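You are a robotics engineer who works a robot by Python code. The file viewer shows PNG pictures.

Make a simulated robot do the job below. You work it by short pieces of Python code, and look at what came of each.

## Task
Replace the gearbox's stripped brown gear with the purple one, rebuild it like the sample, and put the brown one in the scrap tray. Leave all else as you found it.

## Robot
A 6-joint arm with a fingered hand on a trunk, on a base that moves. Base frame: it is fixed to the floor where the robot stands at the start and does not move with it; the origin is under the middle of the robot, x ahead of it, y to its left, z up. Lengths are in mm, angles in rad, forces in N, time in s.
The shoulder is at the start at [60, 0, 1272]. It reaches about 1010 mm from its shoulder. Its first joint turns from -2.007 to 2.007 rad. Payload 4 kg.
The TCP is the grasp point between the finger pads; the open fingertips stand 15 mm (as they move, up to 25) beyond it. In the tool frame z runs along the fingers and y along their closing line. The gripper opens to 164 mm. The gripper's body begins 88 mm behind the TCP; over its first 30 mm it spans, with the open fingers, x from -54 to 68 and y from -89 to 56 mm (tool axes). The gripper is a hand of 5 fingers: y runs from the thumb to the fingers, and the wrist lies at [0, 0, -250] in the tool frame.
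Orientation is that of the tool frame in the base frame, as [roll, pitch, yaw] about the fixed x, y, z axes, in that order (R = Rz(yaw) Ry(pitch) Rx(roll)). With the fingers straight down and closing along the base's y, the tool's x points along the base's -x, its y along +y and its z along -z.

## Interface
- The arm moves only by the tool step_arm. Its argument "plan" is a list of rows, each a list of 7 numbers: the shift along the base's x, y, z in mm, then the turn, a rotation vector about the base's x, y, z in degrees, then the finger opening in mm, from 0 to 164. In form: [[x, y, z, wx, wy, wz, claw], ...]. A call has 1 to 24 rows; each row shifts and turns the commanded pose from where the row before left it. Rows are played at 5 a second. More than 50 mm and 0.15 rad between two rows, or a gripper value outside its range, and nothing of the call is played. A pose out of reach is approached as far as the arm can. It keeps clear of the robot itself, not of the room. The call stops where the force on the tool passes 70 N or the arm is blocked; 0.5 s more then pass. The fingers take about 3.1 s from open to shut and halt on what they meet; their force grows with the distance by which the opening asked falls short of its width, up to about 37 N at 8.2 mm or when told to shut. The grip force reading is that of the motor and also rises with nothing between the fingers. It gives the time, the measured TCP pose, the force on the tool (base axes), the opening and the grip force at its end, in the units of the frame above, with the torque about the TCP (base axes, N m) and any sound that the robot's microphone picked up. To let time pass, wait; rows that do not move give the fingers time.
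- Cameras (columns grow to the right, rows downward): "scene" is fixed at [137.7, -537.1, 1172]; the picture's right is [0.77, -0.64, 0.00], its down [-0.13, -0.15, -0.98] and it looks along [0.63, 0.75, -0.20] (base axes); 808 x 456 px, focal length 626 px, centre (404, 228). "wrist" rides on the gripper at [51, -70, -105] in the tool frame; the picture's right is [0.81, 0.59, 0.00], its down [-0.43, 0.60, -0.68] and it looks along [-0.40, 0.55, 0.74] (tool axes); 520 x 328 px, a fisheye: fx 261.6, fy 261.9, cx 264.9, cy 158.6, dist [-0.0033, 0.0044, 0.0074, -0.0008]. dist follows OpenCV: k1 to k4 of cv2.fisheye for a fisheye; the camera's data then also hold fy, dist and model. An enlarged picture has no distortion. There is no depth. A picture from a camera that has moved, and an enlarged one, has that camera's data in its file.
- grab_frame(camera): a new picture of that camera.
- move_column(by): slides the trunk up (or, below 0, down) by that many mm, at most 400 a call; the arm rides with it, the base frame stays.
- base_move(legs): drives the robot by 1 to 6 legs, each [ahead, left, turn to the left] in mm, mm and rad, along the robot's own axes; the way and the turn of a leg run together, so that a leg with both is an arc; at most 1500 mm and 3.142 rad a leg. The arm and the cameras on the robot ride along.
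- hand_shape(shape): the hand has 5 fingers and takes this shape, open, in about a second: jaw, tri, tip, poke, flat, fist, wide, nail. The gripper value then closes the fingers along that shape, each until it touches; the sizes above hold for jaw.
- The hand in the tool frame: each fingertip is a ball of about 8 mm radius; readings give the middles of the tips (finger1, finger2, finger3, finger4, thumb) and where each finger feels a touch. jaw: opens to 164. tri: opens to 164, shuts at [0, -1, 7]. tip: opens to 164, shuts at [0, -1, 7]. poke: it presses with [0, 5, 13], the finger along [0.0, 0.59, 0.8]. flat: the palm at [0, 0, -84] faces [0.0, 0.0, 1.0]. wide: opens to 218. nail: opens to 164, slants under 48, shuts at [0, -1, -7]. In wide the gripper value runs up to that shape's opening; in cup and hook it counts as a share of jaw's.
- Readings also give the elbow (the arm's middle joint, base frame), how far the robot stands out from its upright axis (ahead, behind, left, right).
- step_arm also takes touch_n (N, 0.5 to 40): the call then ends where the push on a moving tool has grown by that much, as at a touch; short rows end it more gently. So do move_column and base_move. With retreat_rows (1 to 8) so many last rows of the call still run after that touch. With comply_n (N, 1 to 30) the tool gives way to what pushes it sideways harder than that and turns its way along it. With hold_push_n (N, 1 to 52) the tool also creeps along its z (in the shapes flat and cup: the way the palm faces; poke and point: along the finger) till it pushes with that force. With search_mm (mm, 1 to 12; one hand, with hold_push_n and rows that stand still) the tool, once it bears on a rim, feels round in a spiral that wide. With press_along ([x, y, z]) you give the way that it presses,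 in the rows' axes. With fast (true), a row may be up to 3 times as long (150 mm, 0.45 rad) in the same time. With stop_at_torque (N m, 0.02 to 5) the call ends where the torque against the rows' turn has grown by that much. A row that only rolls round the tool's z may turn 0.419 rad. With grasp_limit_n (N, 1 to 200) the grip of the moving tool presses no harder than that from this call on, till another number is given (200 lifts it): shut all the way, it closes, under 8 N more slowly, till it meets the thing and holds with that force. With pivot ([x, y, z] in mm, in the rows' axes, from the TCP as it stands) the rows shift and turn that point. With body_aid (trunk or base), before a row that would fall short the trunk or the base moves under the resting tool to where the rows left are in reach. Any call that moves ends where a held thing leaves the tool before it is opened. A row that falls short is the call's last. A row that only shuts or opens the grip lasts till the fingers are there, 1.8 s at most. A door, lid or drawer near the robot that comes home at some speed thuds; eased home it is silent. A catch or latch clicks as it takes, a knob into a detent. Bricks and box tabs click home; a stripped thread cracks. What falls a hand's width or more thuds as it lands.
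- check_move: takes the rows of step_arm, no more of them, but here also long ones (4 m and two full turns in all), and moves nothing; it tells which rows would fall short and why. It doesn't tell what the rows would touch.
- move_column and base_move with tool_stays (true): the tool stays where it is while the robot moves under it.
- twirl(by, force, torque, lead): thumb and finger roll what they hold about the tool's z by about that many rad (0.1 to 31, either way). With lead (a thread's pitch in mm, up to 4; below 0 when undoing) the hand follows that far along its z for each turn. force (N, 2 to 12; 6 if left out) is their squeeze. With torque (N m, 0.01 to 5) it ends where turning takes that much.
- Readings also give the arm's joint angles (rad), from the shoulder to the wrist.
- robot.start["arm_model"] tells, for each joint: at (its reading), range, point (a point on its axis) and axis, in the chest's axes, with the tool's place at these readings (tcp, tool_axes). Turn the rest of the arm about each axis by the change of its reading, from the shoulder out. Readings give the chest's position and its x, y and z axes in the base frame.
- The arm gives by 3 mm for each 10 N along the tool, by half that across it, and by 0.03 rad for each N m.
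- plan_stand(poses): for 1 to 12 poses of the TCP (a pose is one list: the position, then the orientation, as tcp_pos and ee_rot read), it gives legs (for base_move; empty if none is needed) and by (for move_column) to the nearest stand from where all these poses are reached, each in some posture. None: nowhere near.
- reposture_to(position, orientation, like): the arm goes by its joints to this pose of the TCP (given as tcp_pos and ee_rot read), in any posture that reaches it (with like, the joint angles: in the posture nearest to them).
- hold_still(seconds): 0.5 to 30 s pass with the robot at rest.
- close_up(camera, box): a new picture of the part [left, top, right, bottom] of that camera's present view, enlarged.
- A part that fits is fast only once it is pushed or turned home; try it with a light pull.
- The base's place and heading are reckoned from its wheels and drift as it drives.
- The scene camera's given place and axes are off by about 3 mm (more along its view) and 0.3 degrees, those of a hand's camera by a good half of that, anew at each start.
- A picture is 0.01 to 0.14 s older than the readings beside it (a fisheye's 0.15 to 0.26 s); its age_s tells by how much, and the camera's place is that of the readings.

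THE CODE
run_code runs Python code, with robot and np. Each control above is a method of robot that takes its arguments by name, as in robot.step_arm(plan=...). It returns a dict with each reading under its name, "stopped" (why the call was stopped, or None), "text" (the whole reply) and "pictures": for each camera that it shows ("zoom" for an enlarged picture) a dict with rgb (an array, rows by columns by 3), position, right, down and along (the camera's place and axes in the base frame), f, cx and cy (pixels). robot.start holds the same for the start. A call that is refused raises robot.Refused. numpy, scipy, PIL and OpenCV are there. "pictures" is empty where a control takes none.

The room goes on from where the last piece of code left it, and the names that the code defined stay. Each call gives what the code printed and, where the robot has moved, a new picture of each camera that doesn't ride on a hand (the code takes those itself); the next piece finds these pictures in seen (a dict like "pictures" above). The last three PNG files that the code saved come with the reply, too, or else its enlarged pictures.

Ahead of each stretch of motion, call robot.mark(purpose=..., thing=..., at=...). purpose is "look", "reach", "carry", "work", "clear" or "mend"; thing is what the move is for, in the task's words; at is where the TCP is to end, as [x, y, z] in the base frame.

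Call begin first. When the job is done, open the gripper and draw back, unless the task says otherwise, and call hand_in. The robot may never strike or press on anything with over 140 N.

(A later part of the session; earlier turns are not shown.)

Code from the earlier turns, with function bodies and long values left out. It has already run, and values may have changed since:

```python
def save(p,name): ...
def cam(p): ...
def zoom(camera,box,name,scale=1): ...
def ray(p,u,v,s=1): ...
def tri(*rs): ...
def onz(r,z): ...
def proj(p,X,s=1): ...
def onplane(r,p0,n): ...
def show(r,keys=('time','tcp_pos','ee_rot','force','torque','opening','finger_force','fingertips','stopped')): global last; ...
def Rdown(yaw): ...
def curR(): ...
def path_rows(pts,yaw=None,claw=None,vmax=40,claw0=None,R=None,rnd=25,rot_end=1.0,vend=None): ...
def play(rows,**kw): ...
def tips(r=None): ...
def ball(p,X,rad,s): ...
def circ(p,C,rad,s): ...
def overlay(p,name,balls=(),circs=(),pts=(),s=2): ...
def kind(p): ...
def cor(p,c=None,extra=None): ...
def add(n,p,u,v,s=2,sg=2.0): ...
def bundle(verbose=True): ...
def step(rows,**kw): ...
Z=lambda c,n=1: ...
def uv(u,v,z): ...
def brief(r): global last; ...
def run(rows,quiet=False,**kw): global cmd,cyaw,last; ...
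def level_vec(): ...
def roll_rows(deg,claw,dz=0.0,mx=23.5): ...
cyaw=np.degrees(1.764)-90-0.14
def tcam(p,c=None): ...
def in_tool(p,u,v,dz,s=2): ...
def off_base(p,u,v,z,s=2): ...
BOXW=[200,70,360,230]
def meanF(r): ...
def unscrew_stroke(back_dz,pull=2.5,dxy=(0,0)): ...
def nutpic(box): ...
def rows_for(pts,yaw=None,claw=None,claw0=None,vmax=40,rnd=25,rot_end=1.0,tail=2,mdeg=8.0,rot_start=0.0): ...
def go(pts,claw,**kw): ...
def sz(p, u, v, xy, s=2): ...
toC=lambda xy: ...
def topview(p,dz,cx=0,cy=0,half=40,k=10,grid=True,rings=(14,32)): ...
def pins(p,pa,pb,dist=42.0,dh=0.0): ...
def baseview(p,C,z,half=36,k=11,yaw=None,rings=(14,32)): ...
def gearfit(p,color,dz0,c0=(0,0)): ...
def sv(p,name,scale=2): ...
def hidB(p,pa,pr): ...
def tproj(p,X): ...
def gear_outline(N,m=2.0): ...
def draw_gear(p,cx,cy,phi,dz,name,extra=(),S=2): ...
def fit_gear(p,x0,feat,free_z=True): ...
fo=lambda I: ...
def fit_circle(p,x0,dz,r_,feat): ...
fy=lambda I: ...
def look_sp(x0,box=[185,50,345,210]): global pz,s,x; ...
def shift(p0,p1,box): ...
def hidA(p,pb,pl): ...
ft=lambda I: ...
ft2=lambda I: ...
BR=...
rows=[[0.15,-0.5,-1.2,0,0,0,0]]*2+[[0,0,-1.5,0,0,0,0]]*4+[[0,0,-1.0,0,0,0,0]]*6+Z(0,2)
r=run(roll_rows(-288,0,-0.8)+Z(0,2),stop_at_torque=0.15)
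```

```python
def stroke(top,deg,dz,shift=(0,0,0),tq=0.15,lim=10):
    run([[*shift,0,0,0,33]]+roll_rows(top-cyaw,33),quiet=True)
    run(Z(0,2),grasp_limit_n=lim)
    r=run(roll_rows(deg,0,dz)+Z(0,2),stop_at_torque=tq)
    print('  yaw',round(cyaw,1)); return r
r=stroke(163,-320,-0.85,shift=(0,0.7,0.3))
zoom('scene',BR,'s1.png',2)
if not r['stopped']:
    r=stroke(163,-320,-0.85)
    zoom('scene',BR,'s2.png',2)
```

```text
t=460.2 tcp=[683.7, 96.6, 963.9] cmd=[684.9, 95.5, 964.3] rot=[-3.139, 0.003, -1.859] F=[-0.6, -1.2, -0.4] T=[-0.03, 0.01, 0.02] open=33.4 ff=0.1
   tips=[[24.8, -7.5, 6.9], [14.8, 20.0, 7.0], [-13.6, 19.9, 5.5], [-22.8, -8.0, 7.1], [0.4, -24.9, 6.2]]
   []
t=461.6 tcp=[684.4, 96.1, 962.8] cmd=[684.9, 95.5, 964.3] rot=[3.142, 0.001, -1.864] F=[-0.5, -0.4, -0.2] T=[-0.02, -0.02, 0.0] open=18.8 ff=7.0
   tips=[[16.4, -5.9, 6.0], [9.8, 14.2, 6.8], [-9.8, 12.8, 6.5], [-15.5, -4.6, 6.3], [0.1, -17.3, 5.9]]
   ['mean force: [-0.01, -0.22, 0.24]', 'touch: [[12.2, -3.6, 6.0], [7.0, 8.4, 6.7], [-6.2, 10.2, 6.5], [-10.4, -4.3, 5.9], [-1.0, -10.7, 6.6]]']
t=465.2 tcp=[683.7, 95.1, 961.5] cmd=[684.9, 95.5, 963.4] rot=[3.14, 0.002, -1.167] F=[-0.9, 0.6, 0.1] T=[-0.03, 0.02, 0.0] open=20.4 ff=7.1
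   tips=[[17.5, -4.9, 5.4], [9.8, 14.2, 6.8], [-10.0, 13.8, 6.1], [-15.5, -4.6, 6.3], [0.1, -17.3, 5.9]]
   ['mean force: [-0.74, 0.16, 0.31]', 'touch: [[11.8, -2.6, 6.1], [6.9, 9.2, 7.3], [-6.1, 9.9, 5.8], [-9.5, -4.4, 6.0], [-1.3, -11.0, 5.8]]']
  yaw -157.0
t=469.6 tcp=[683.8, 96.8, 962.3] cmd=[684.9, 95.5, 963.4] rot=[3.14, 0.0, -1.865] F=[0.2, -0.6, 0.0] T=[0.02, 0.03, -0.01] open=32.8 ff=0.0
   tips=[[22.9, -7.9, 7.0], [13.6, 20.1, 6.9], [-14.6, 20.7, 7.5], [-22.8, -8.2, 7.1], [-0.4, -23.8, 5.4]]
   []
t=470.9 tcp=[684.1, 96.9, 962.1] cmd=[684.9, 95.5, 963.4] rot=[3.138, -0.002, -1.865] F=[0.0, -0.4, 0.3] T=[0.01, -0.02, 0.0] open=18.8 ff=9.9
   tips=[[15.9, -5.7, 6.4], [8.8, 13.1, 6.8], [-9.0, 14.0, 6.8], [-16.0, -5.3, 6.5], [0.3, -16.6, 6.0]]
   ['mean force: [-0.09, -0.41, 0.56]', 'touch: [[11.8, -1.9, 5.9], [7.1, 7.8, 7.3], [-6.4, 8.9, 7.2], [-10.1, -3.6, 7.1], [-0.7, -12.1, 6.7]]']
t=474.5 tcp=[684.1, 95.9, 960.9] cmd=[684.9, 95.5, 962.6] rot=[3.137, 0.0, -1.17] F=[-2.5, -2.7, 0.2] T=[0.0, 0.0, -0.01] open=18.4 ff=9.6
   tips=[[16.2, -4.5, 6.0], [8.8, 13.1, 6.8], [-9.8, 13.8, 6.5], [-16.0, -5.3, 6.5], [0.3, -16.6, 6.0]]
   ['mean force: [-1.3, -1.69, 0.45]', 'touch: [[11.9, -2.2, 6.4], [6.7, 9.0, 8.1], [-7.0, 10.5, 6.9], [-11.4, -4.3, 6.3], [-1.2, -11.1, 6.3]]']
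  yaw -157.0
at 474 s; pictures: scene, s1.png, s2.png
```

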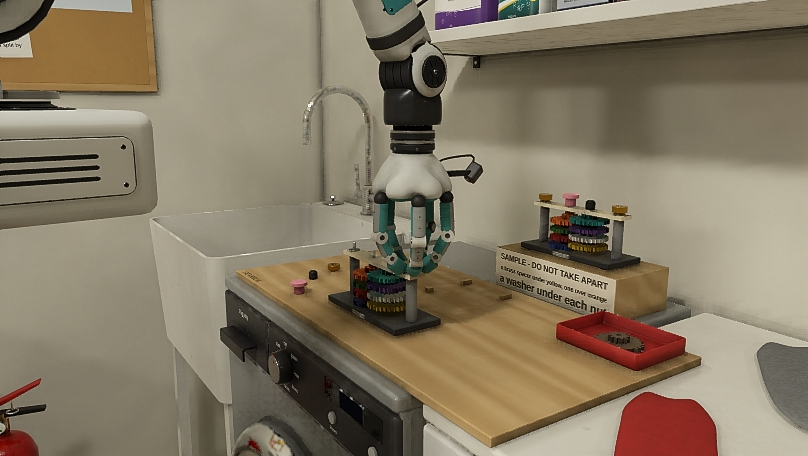

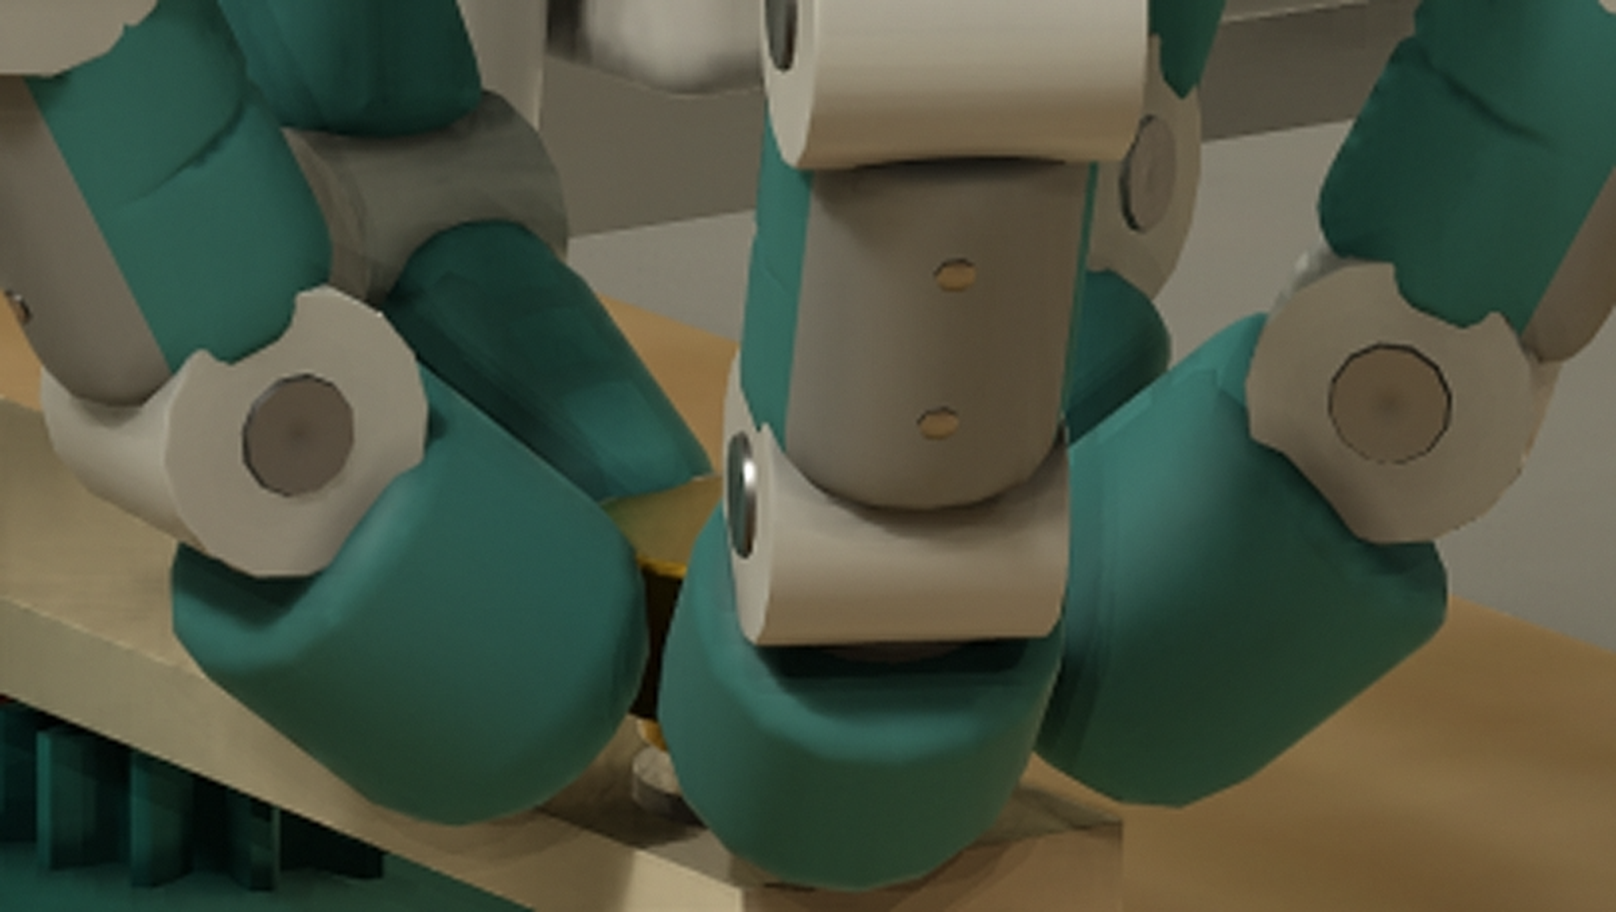

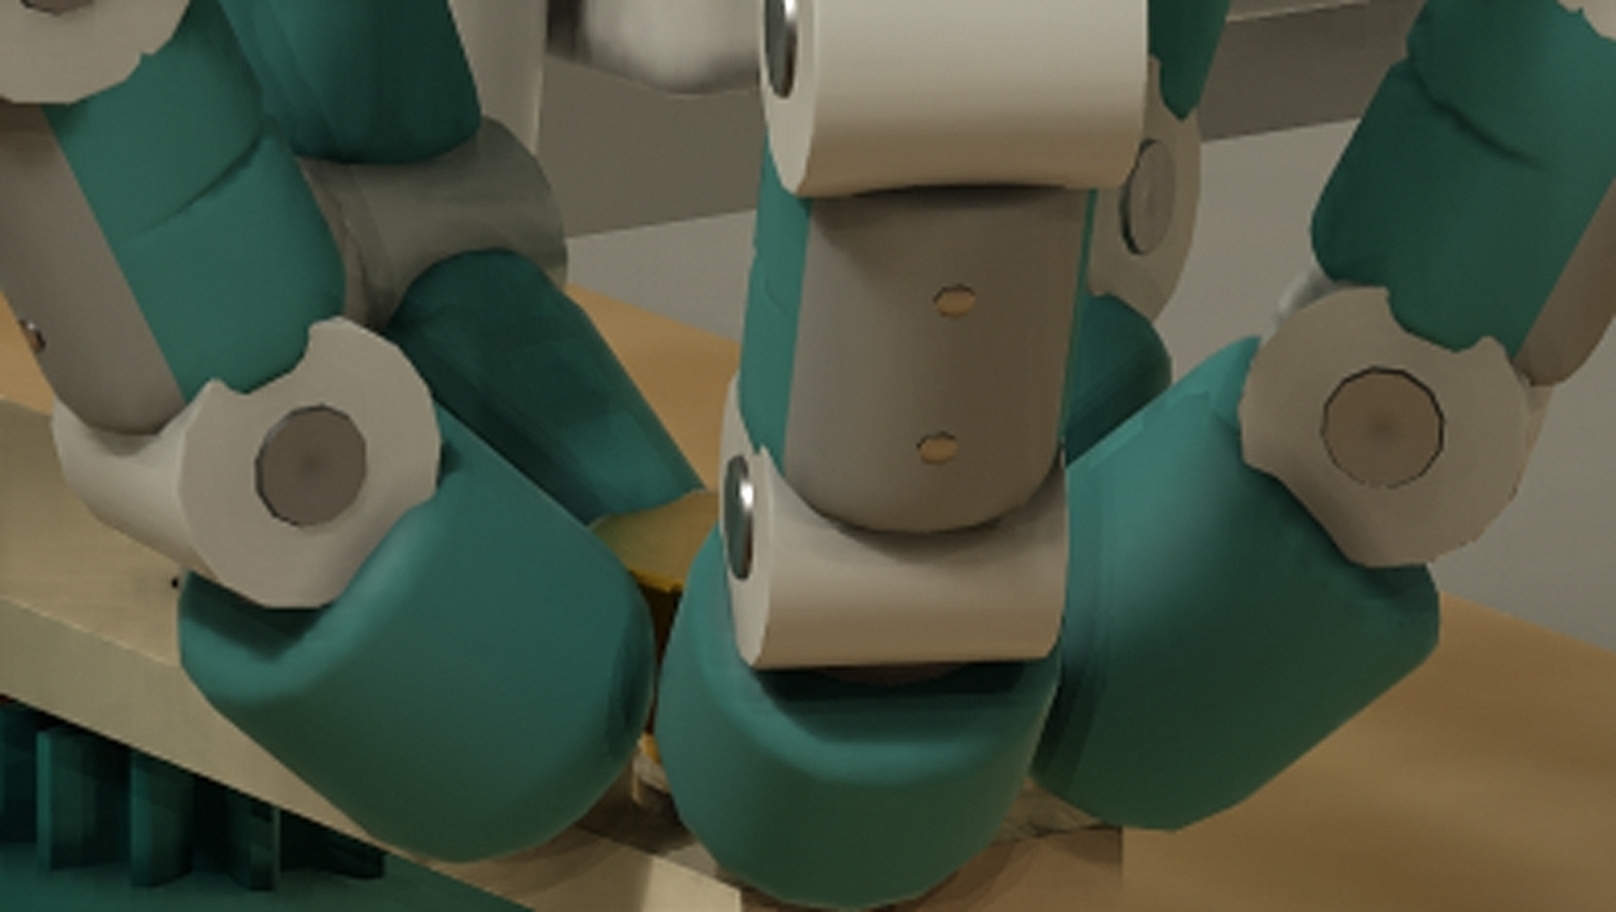

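```python
run([[-0.2,-0.3,0.3,0,0,0,33]]+roll_rows(163-cyaw,33)+Z(33,1))
zoom('scene',BR,'s1.png',2)
zoom('scene',[595,195,645,223],'s2.png',2)
```

```text
t=479.2 tcp=[684.8, 96.9, 961.8] cmd=[684.7, 95.2, 962.9] rot=[-3.14, -0.002, -1.86] F=[-0.3, -0.4, -0.4] T=[0.01, 0.02, -0.02] open=33.5 ff=0.0
   tips=[[22.5, -6.4, 6.6], [14.3, 20.2, 7.1], [-15.6, 19.5, 6.5], [-24.6, -7.5, 7.3], [-0.2, -24.3, 6.2]]
   []
at 479 s; pictures: scene, s1.png, s2.png
```

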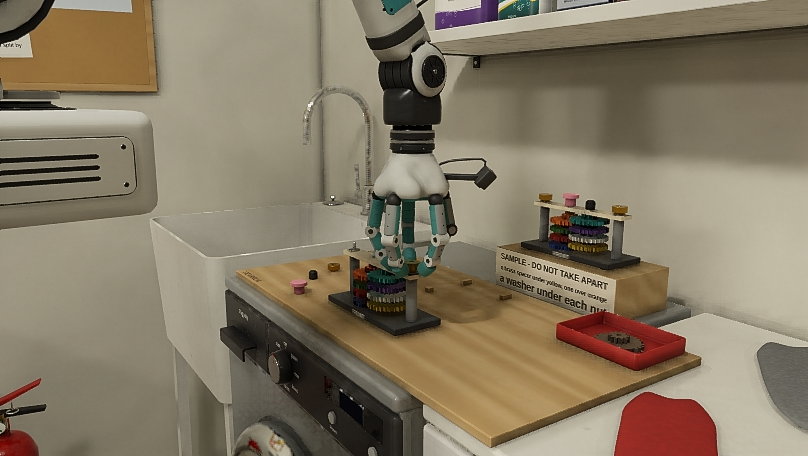

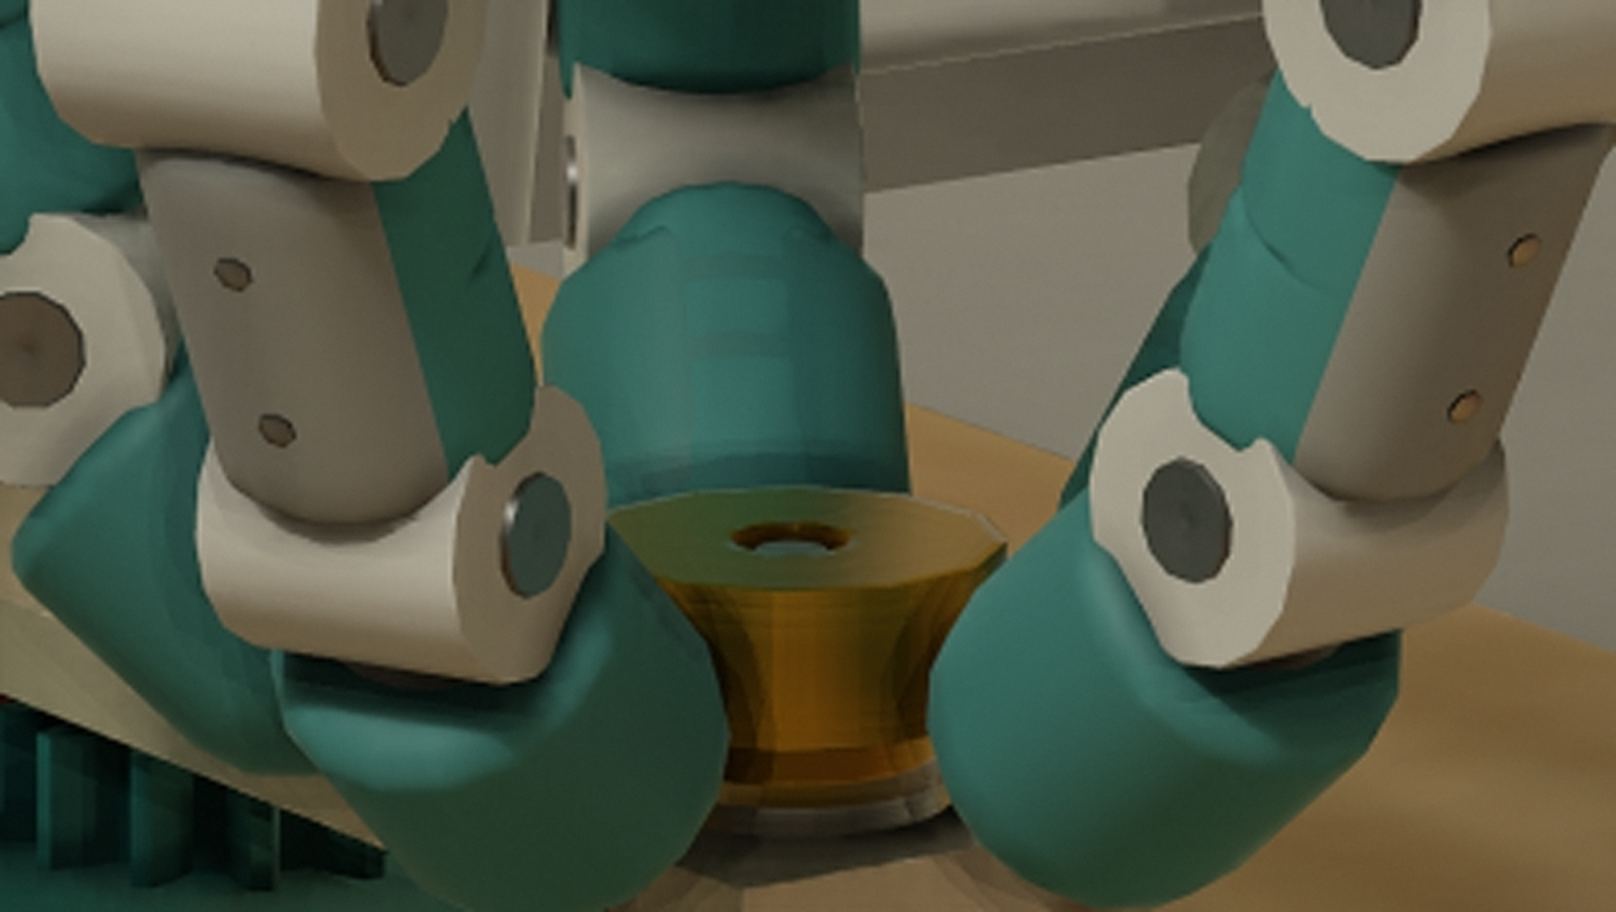

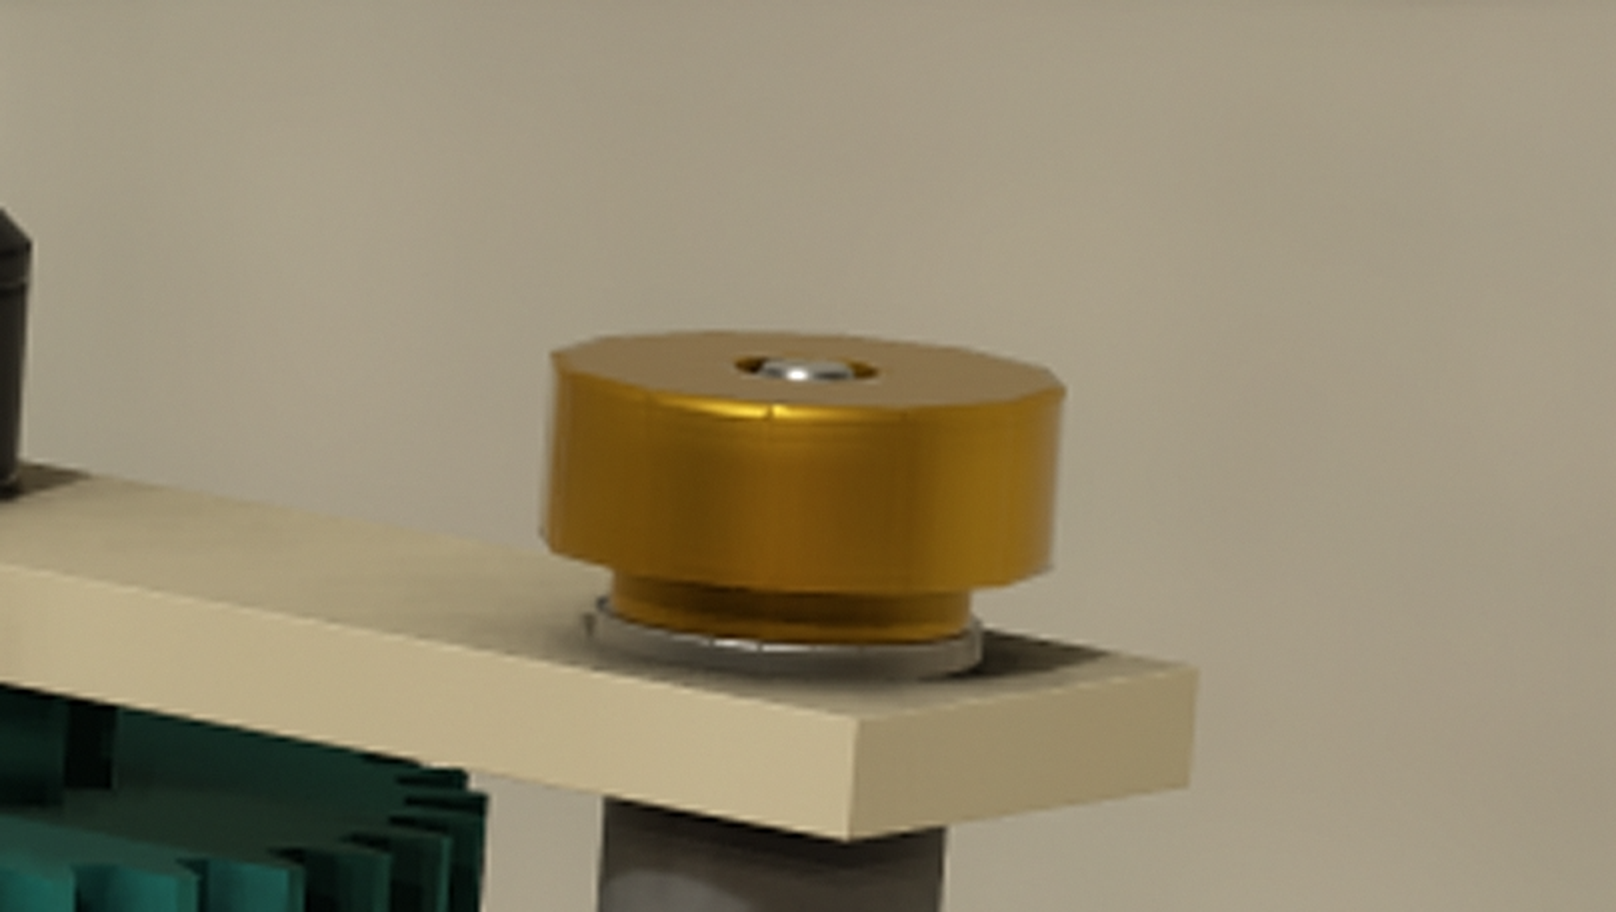

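```python
run(Z(0,2),grasp_limit_n=13)
degs=[11,22,22,22,22,20,16]+[11]*16
r=run([[0,0,-d/360*0.9,0,0,-d,0] for d in degs]+Z(0,1),stop_at_torque=0.13)
print(cyaw)
zoom('scene',BR,'s1.png',2)
zoom('scene',[322,225,447,295],'s2.png',2)
```

```text
t=480.7 tcp=[684.2, 95.3, 961.1] cmd=[684.7, 95.2, 962.9] rot=[-3.141, -0.001, -1.862] F=[0.8, 0.4, -0.3] T=[0.03, 0.01, -0.01] open=19.1 ff=13.1
   tips=[[15.5, -4.4, 6.3], [8.7, 13.7, 5.8], [-8.8, 14.0, 6.3], [-16.2, -4.7, 5.6], [-0.7, -16.6, 6.8]]
   ['mean force: [0.17, 0.46, 0.47]', 'touch: [[11.3, -3.6, 5.7], [7.0, 9.2, 5.6], [-8.7, 9.5, 5.6], [-11.4, -2.5, 5.0], [-0.9, -11.5, 6.4]]']
t=486.1 tcp=[685.0, 96.4, 960.5] cmd=[684.7, 95.2, 962.1] rot=[3.138, -0.001, -1.007] F=[-0.1, 1.9, 0.1] T=[0.04, 0.01, -0.02] open=18.6 ff=12.6
   tips=[[15.8, -3.7, 6.2], [8.1, 15.5, 6.2], [-12.2, 12.4, 6.5], [-15.2, -7.7, 5.7], [-0.7, -16.6, 6.8]]
   ['touch: [[11.2, -2.2, 6.0], [5.1, 10.2, 5.8], [-9.0, 7.5, 6.1], [-10.8, -3.7, 5.7], [0.5, -11.6, 5.5]]']
-147.99999999999994
at 486 s; pictures: scene, s1.png, s2.png
```

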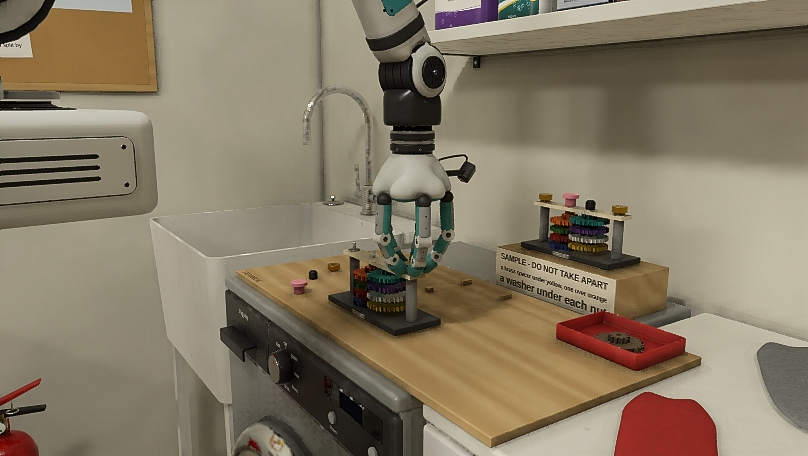

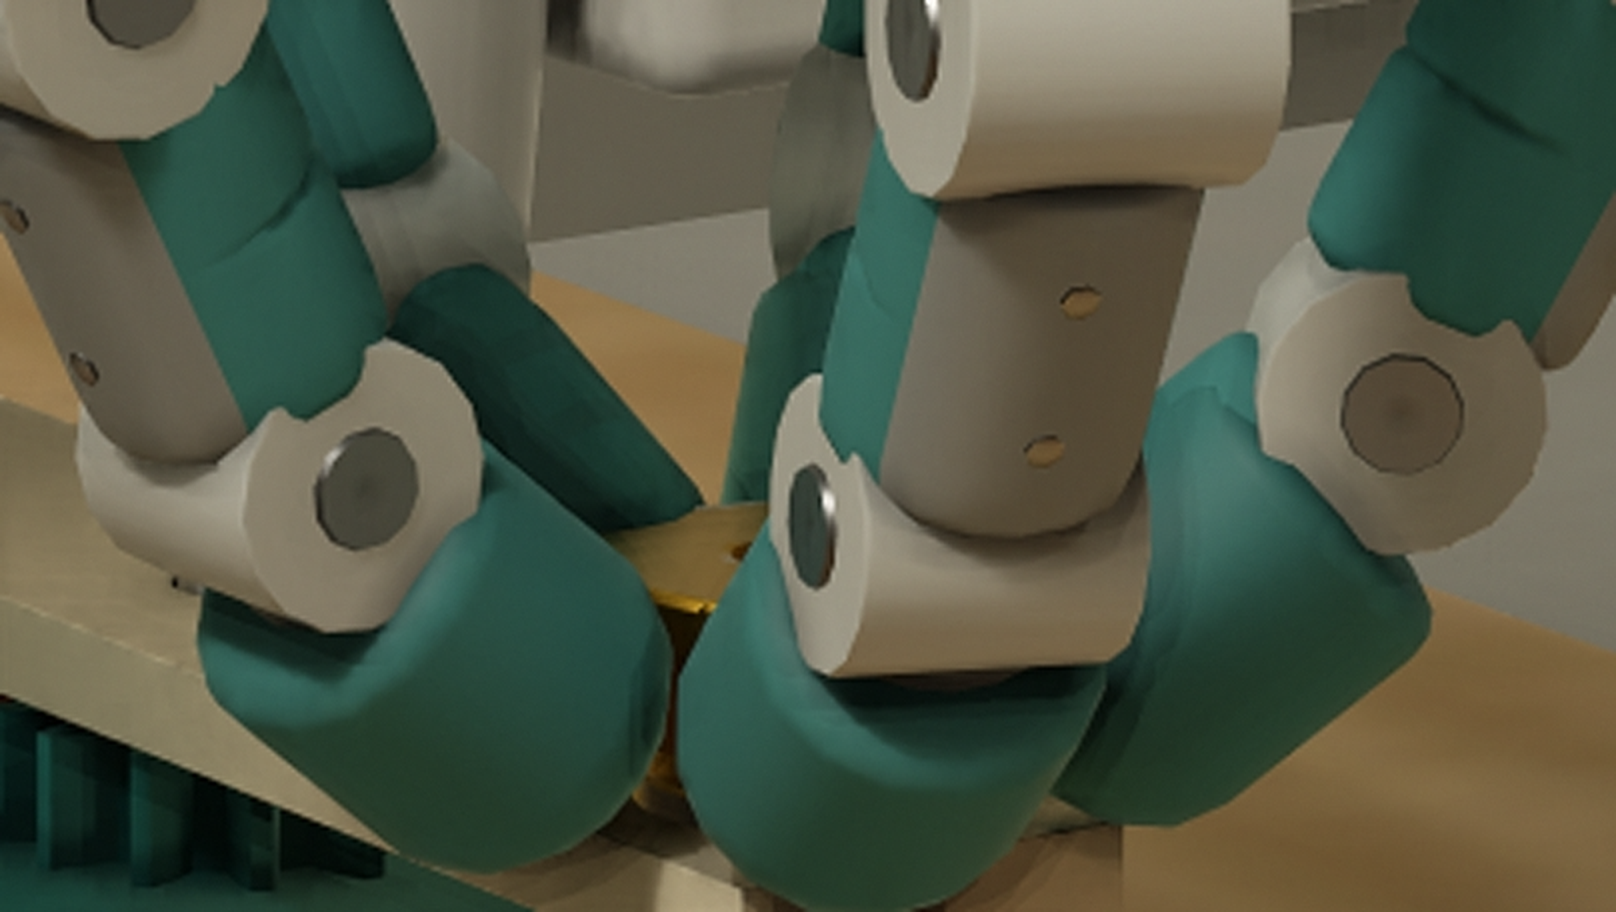

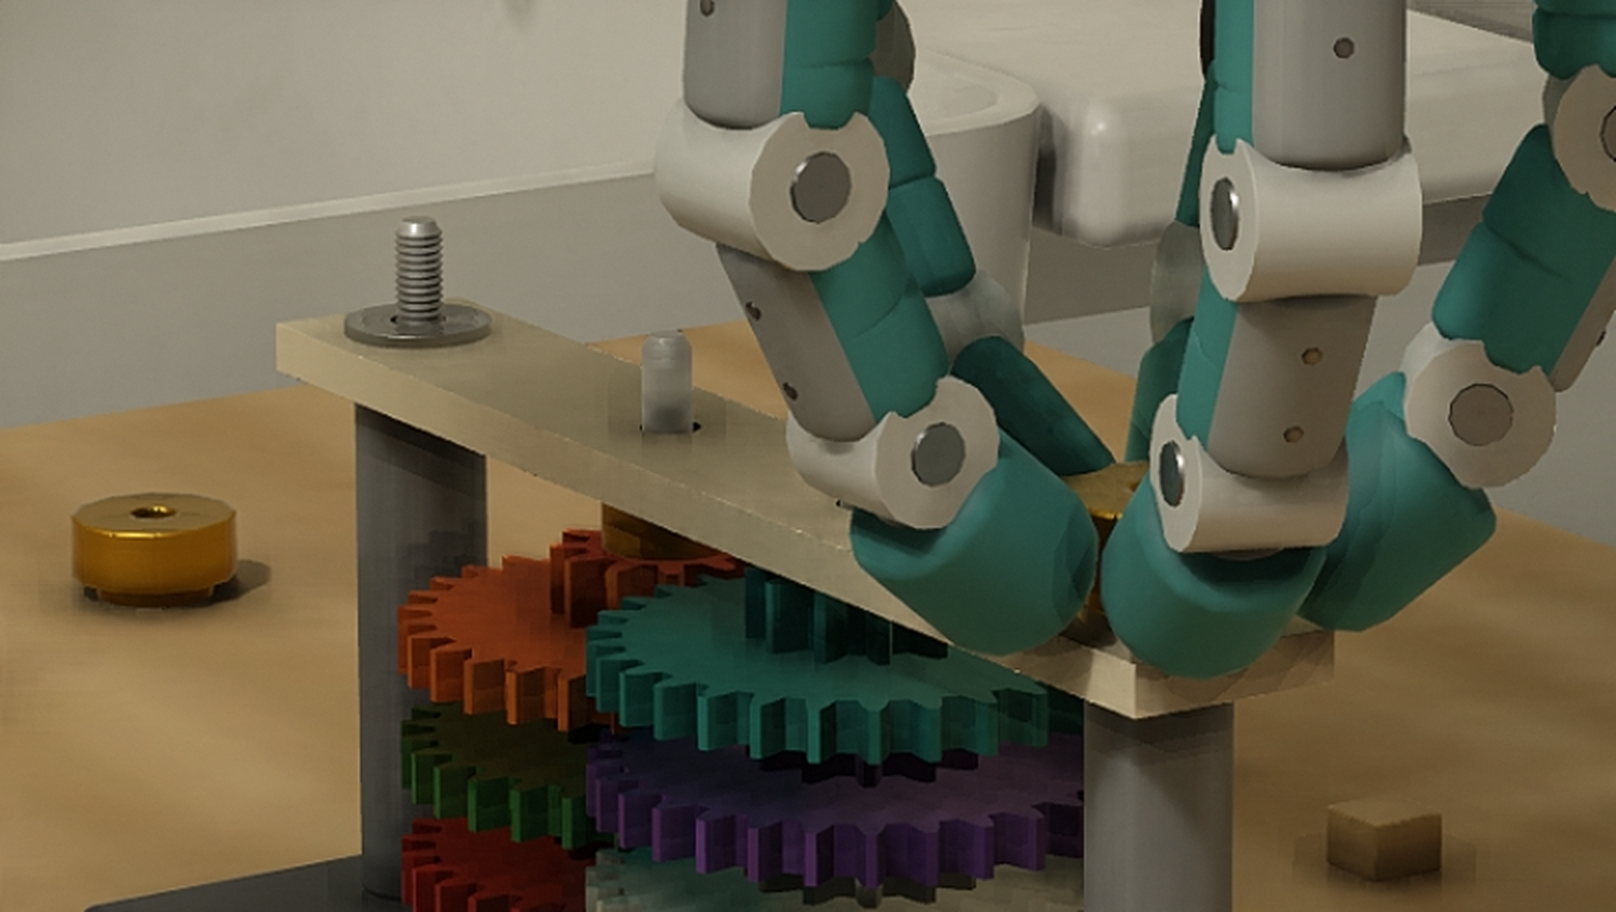

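```python
run([[0,0.3,0.2,0,0,0,33]]+roll_rows(91-cyaw,33))
zoom('scene',BR,'s1.png',2)
run(Z(0,2),grasp_limit_n=13)
degs=[6]+[10.5]*22
r=run([[0,0,-d/360*0.6,0,0,-d,0] for d in degs]+Z(0,1),stop_at_torque=0.13)
print(cyaw)
zoom('scene',BR,'s2.png',2)
```

```text
t=490.0 tcp=[683.9, 96.4, 960.8] cmd=[684.7, 95.5, 962.3] rot=[3.141, -0.002, -3.116] F=[0.7, 0.3, 0.7] T=[0.01, -0.02, 0.03] open=33.5 ff=0.1
   tips=[[23.3, -7.2, 5.5], [14.0, 19.7, 5.7], [-15.1, 19.7, 5.8], [-22.7, -7.6, 6.8], [-0.1, -22.8, 6.0]]
   []
t=491.3 tcp=[684.1, 96.4, 960.5] cmd=[684.7, 95.5, 962.3] rot=[3.14, -0.003, -3.122] F=[-0.1, 1.8, 0.3] T=[0.0, -0.01, 0.01] open=20.3 ff=9.5
   tips=[[16.0, -4.7, 6.9], [9.6, 13.0, 6.2], [-10.2, 12.7, 7.3], [-19.0, -4.6, 5.4], [-0.5, -17.8, 5.6]]
   ['mean force: [-0.32, -0.09, 0.68]', 'touch: [[10.9, -4.4, 7.2], [5.7, 9.0, 6.5], [-6.3, 9.1, 6.8], [-11.3, -4.6, 5.7], [0.2, -12.0, 5.3]]']
t=496.5 tcp=[684.5, 95.8, 959.6] cmd=[684.7, 95.5, 961.9] rot=[3.136, 0.001, -0.972] F=[-2.2, -0.7, -0.1] T=[-0.03, 0.04, 0.09] open=19.8 ff=13.5
   tips=[[15.7, -4.3, 5.8], [11.3, 13.7, 6.1], [-8.4, 14.3, 5.9], [-17.4, -3.7, 5.9], [0.2, -17.1, 5.8]]
   ['touch: [[11.3, -4.0, 5.5], [6.3, 10.0, 6.2], [-5.0, 10.0, 5.4], [-12.0, -2.6, 5.5], [0.4, -12.8, 6.6]]']
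-146.0
at 496 s; pictures: scene, s1.png, s2.png
```

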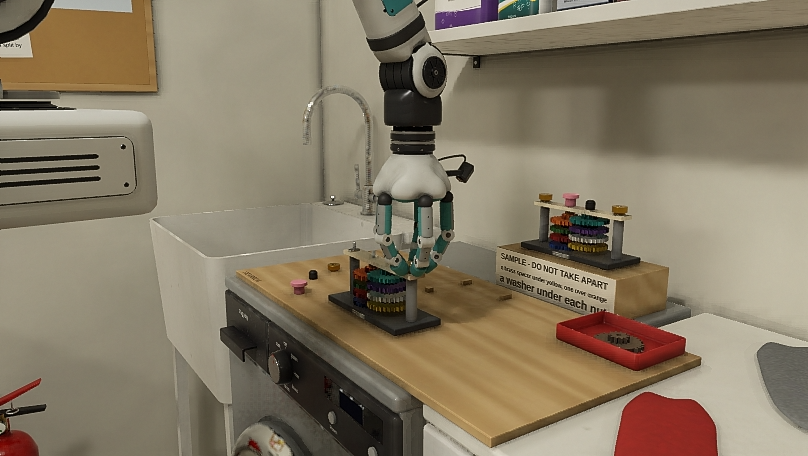

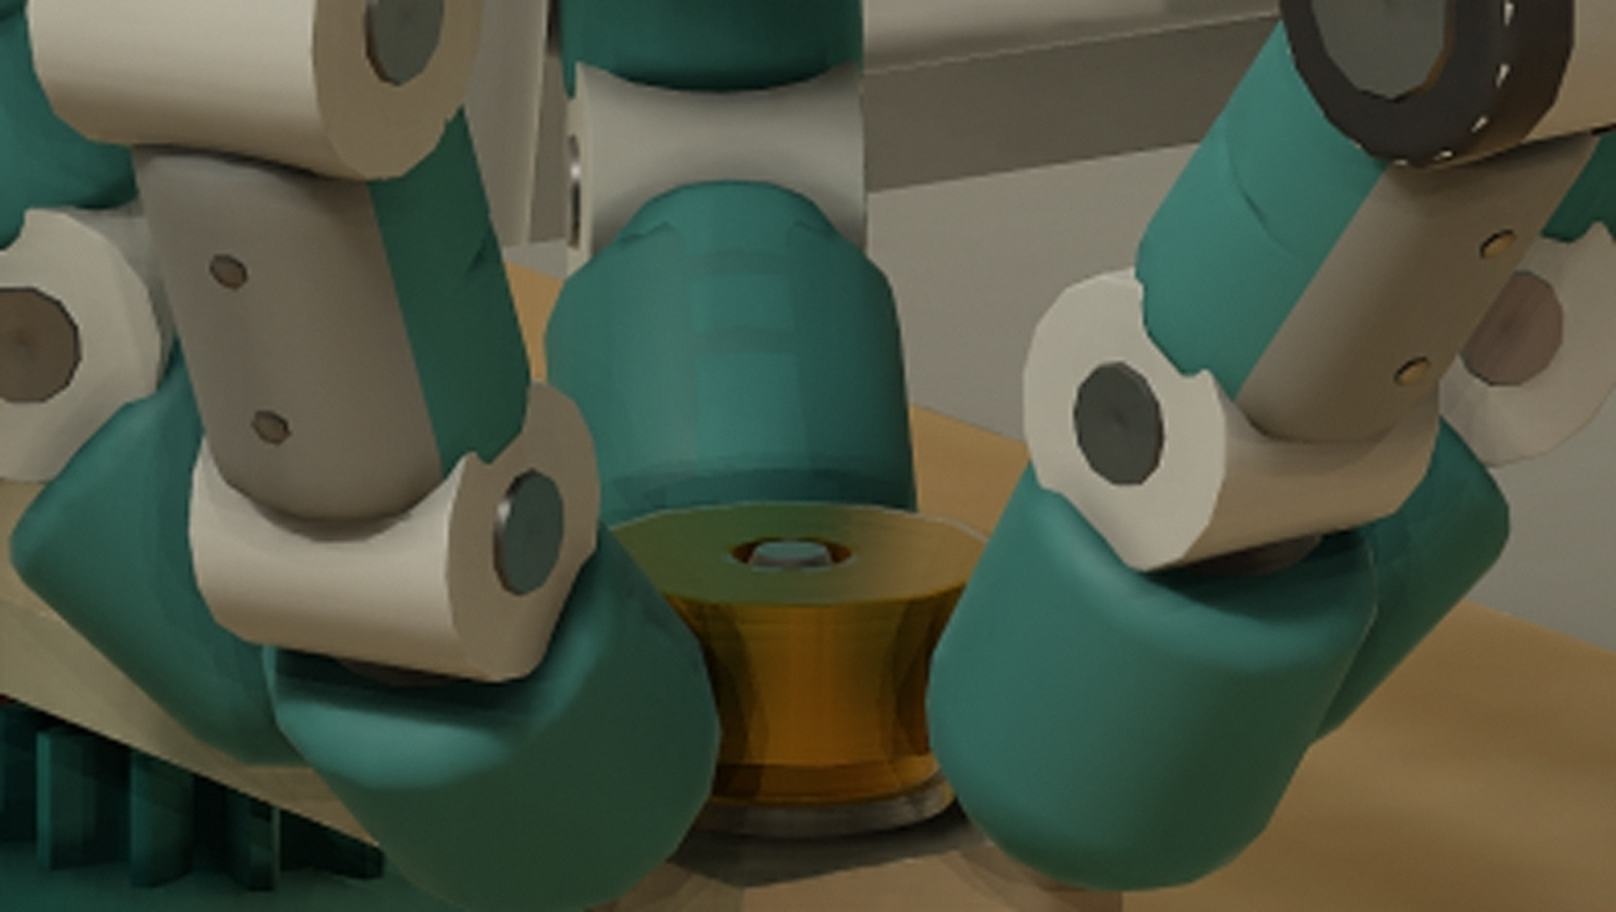

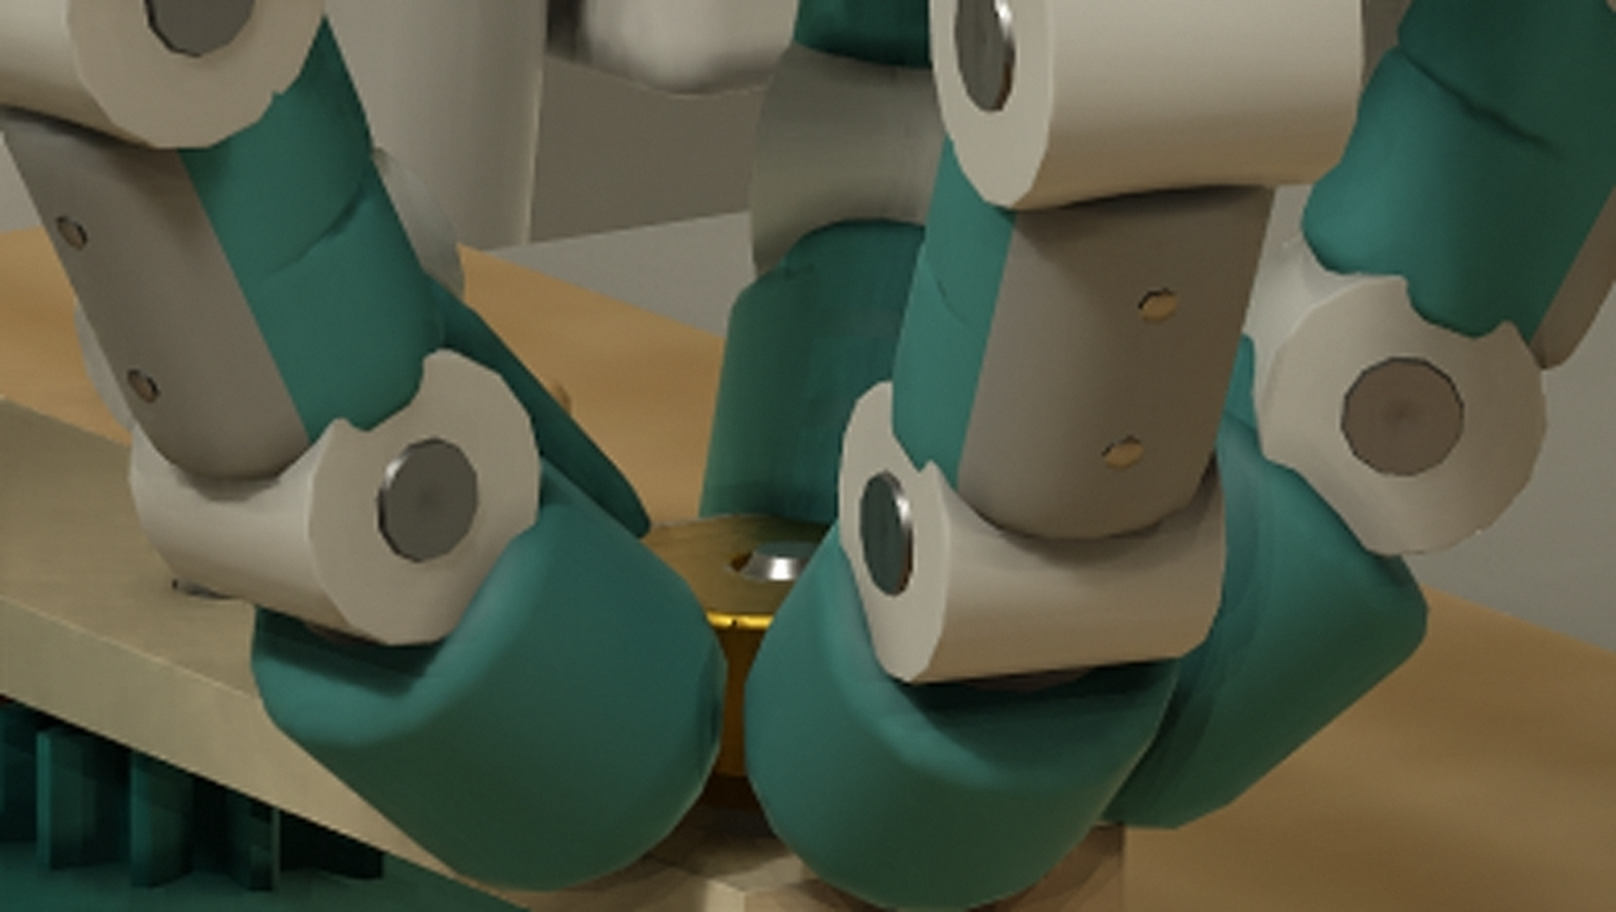

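```python
r=run([[-0.1,0,0,0,0,-3,0]]*4+Z(0,4),stop_at_torque=0.1)
print(cyaw,r['text'])
zoom('scene',BR,'s2.png',2)
zoom('scene',[322,225,447,295],'s1.png',2)
```

```text
t=498.1 tcp=[684.6, 95.7, 959.8] cmd=[684.3, 95.5, 961.9] rot=[3.134, 0.002, -1.177] F=[-2.0, -0.6, 0.3] T=[0.01, 0.0, 0.12] open=19.1 ff=13.2
   tips=[[16.0, -4.6, 6.3], [9.8, 12.8, 5.7], [-9.3, 12.6, 5.2], [-17.4, -3.7, 5.9], [0.2, -17.1, 5.8]]
   ['mean force: [-2.03, -0.93, -0.16]', 'touch: [[10.9, -4.1, 6.1], [5.7, 9.7, 6.7], [-6.0, 9.2, 6.7], [-11.9, -3.2, 6.1], [1.0, -11.7, 6.2]]']
-158.0 time: 498.1
tcp_pos: [684.6, 95.7, 959.8]
ee_rot: [3.134, 0.002, -1.177]
force: [-2.0, -0.6, 0.3]
mean force: [-2.03, -0.93, -0.16]
torque: [0.01, 0.0, 0.12]
opening: 19.1
finger_force: 13.2
shape: jaw
fingertips: [[16.0, -4.6, 6.3], [9.8, 12.8, 5.7], [-9.3, 12.6, 5.2], [-17.4, -3.7, 5.9], [0.2, -17.1, 5.8]]
touch: [[10.9, -4.1, 6.1], [5.7, 9.7, 6.7], [-6.0, 9.2, 6.7], [-11.9, -3.2, 6.1], [1.0, -11.7, 6.2]]
joint angles: [-0.068, 0.63, 0.0, 1.957, 0.0, 0.56, 2.817]
elbow: [436.3, 76.7, 1535.5]
joints allow a turn about the tool's z of: [0.175, -5.76]
trunk travel left (down, up): [-800.0, 190.0]
robot x, y, heading: [136.7, 60.8, 0.004]
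stands out: [659.0, 350.0, 316.0, 315.0]
chest position: [141.7, 63.2, 1272.3]
chest axes: [[1.0, -0.0006, -0.0017], [0.0006, 1.0, -0.0009], [0.0017, 0.0009, 1.0]]
at 498 s; pictures: scene, s2.png, s1.png
```

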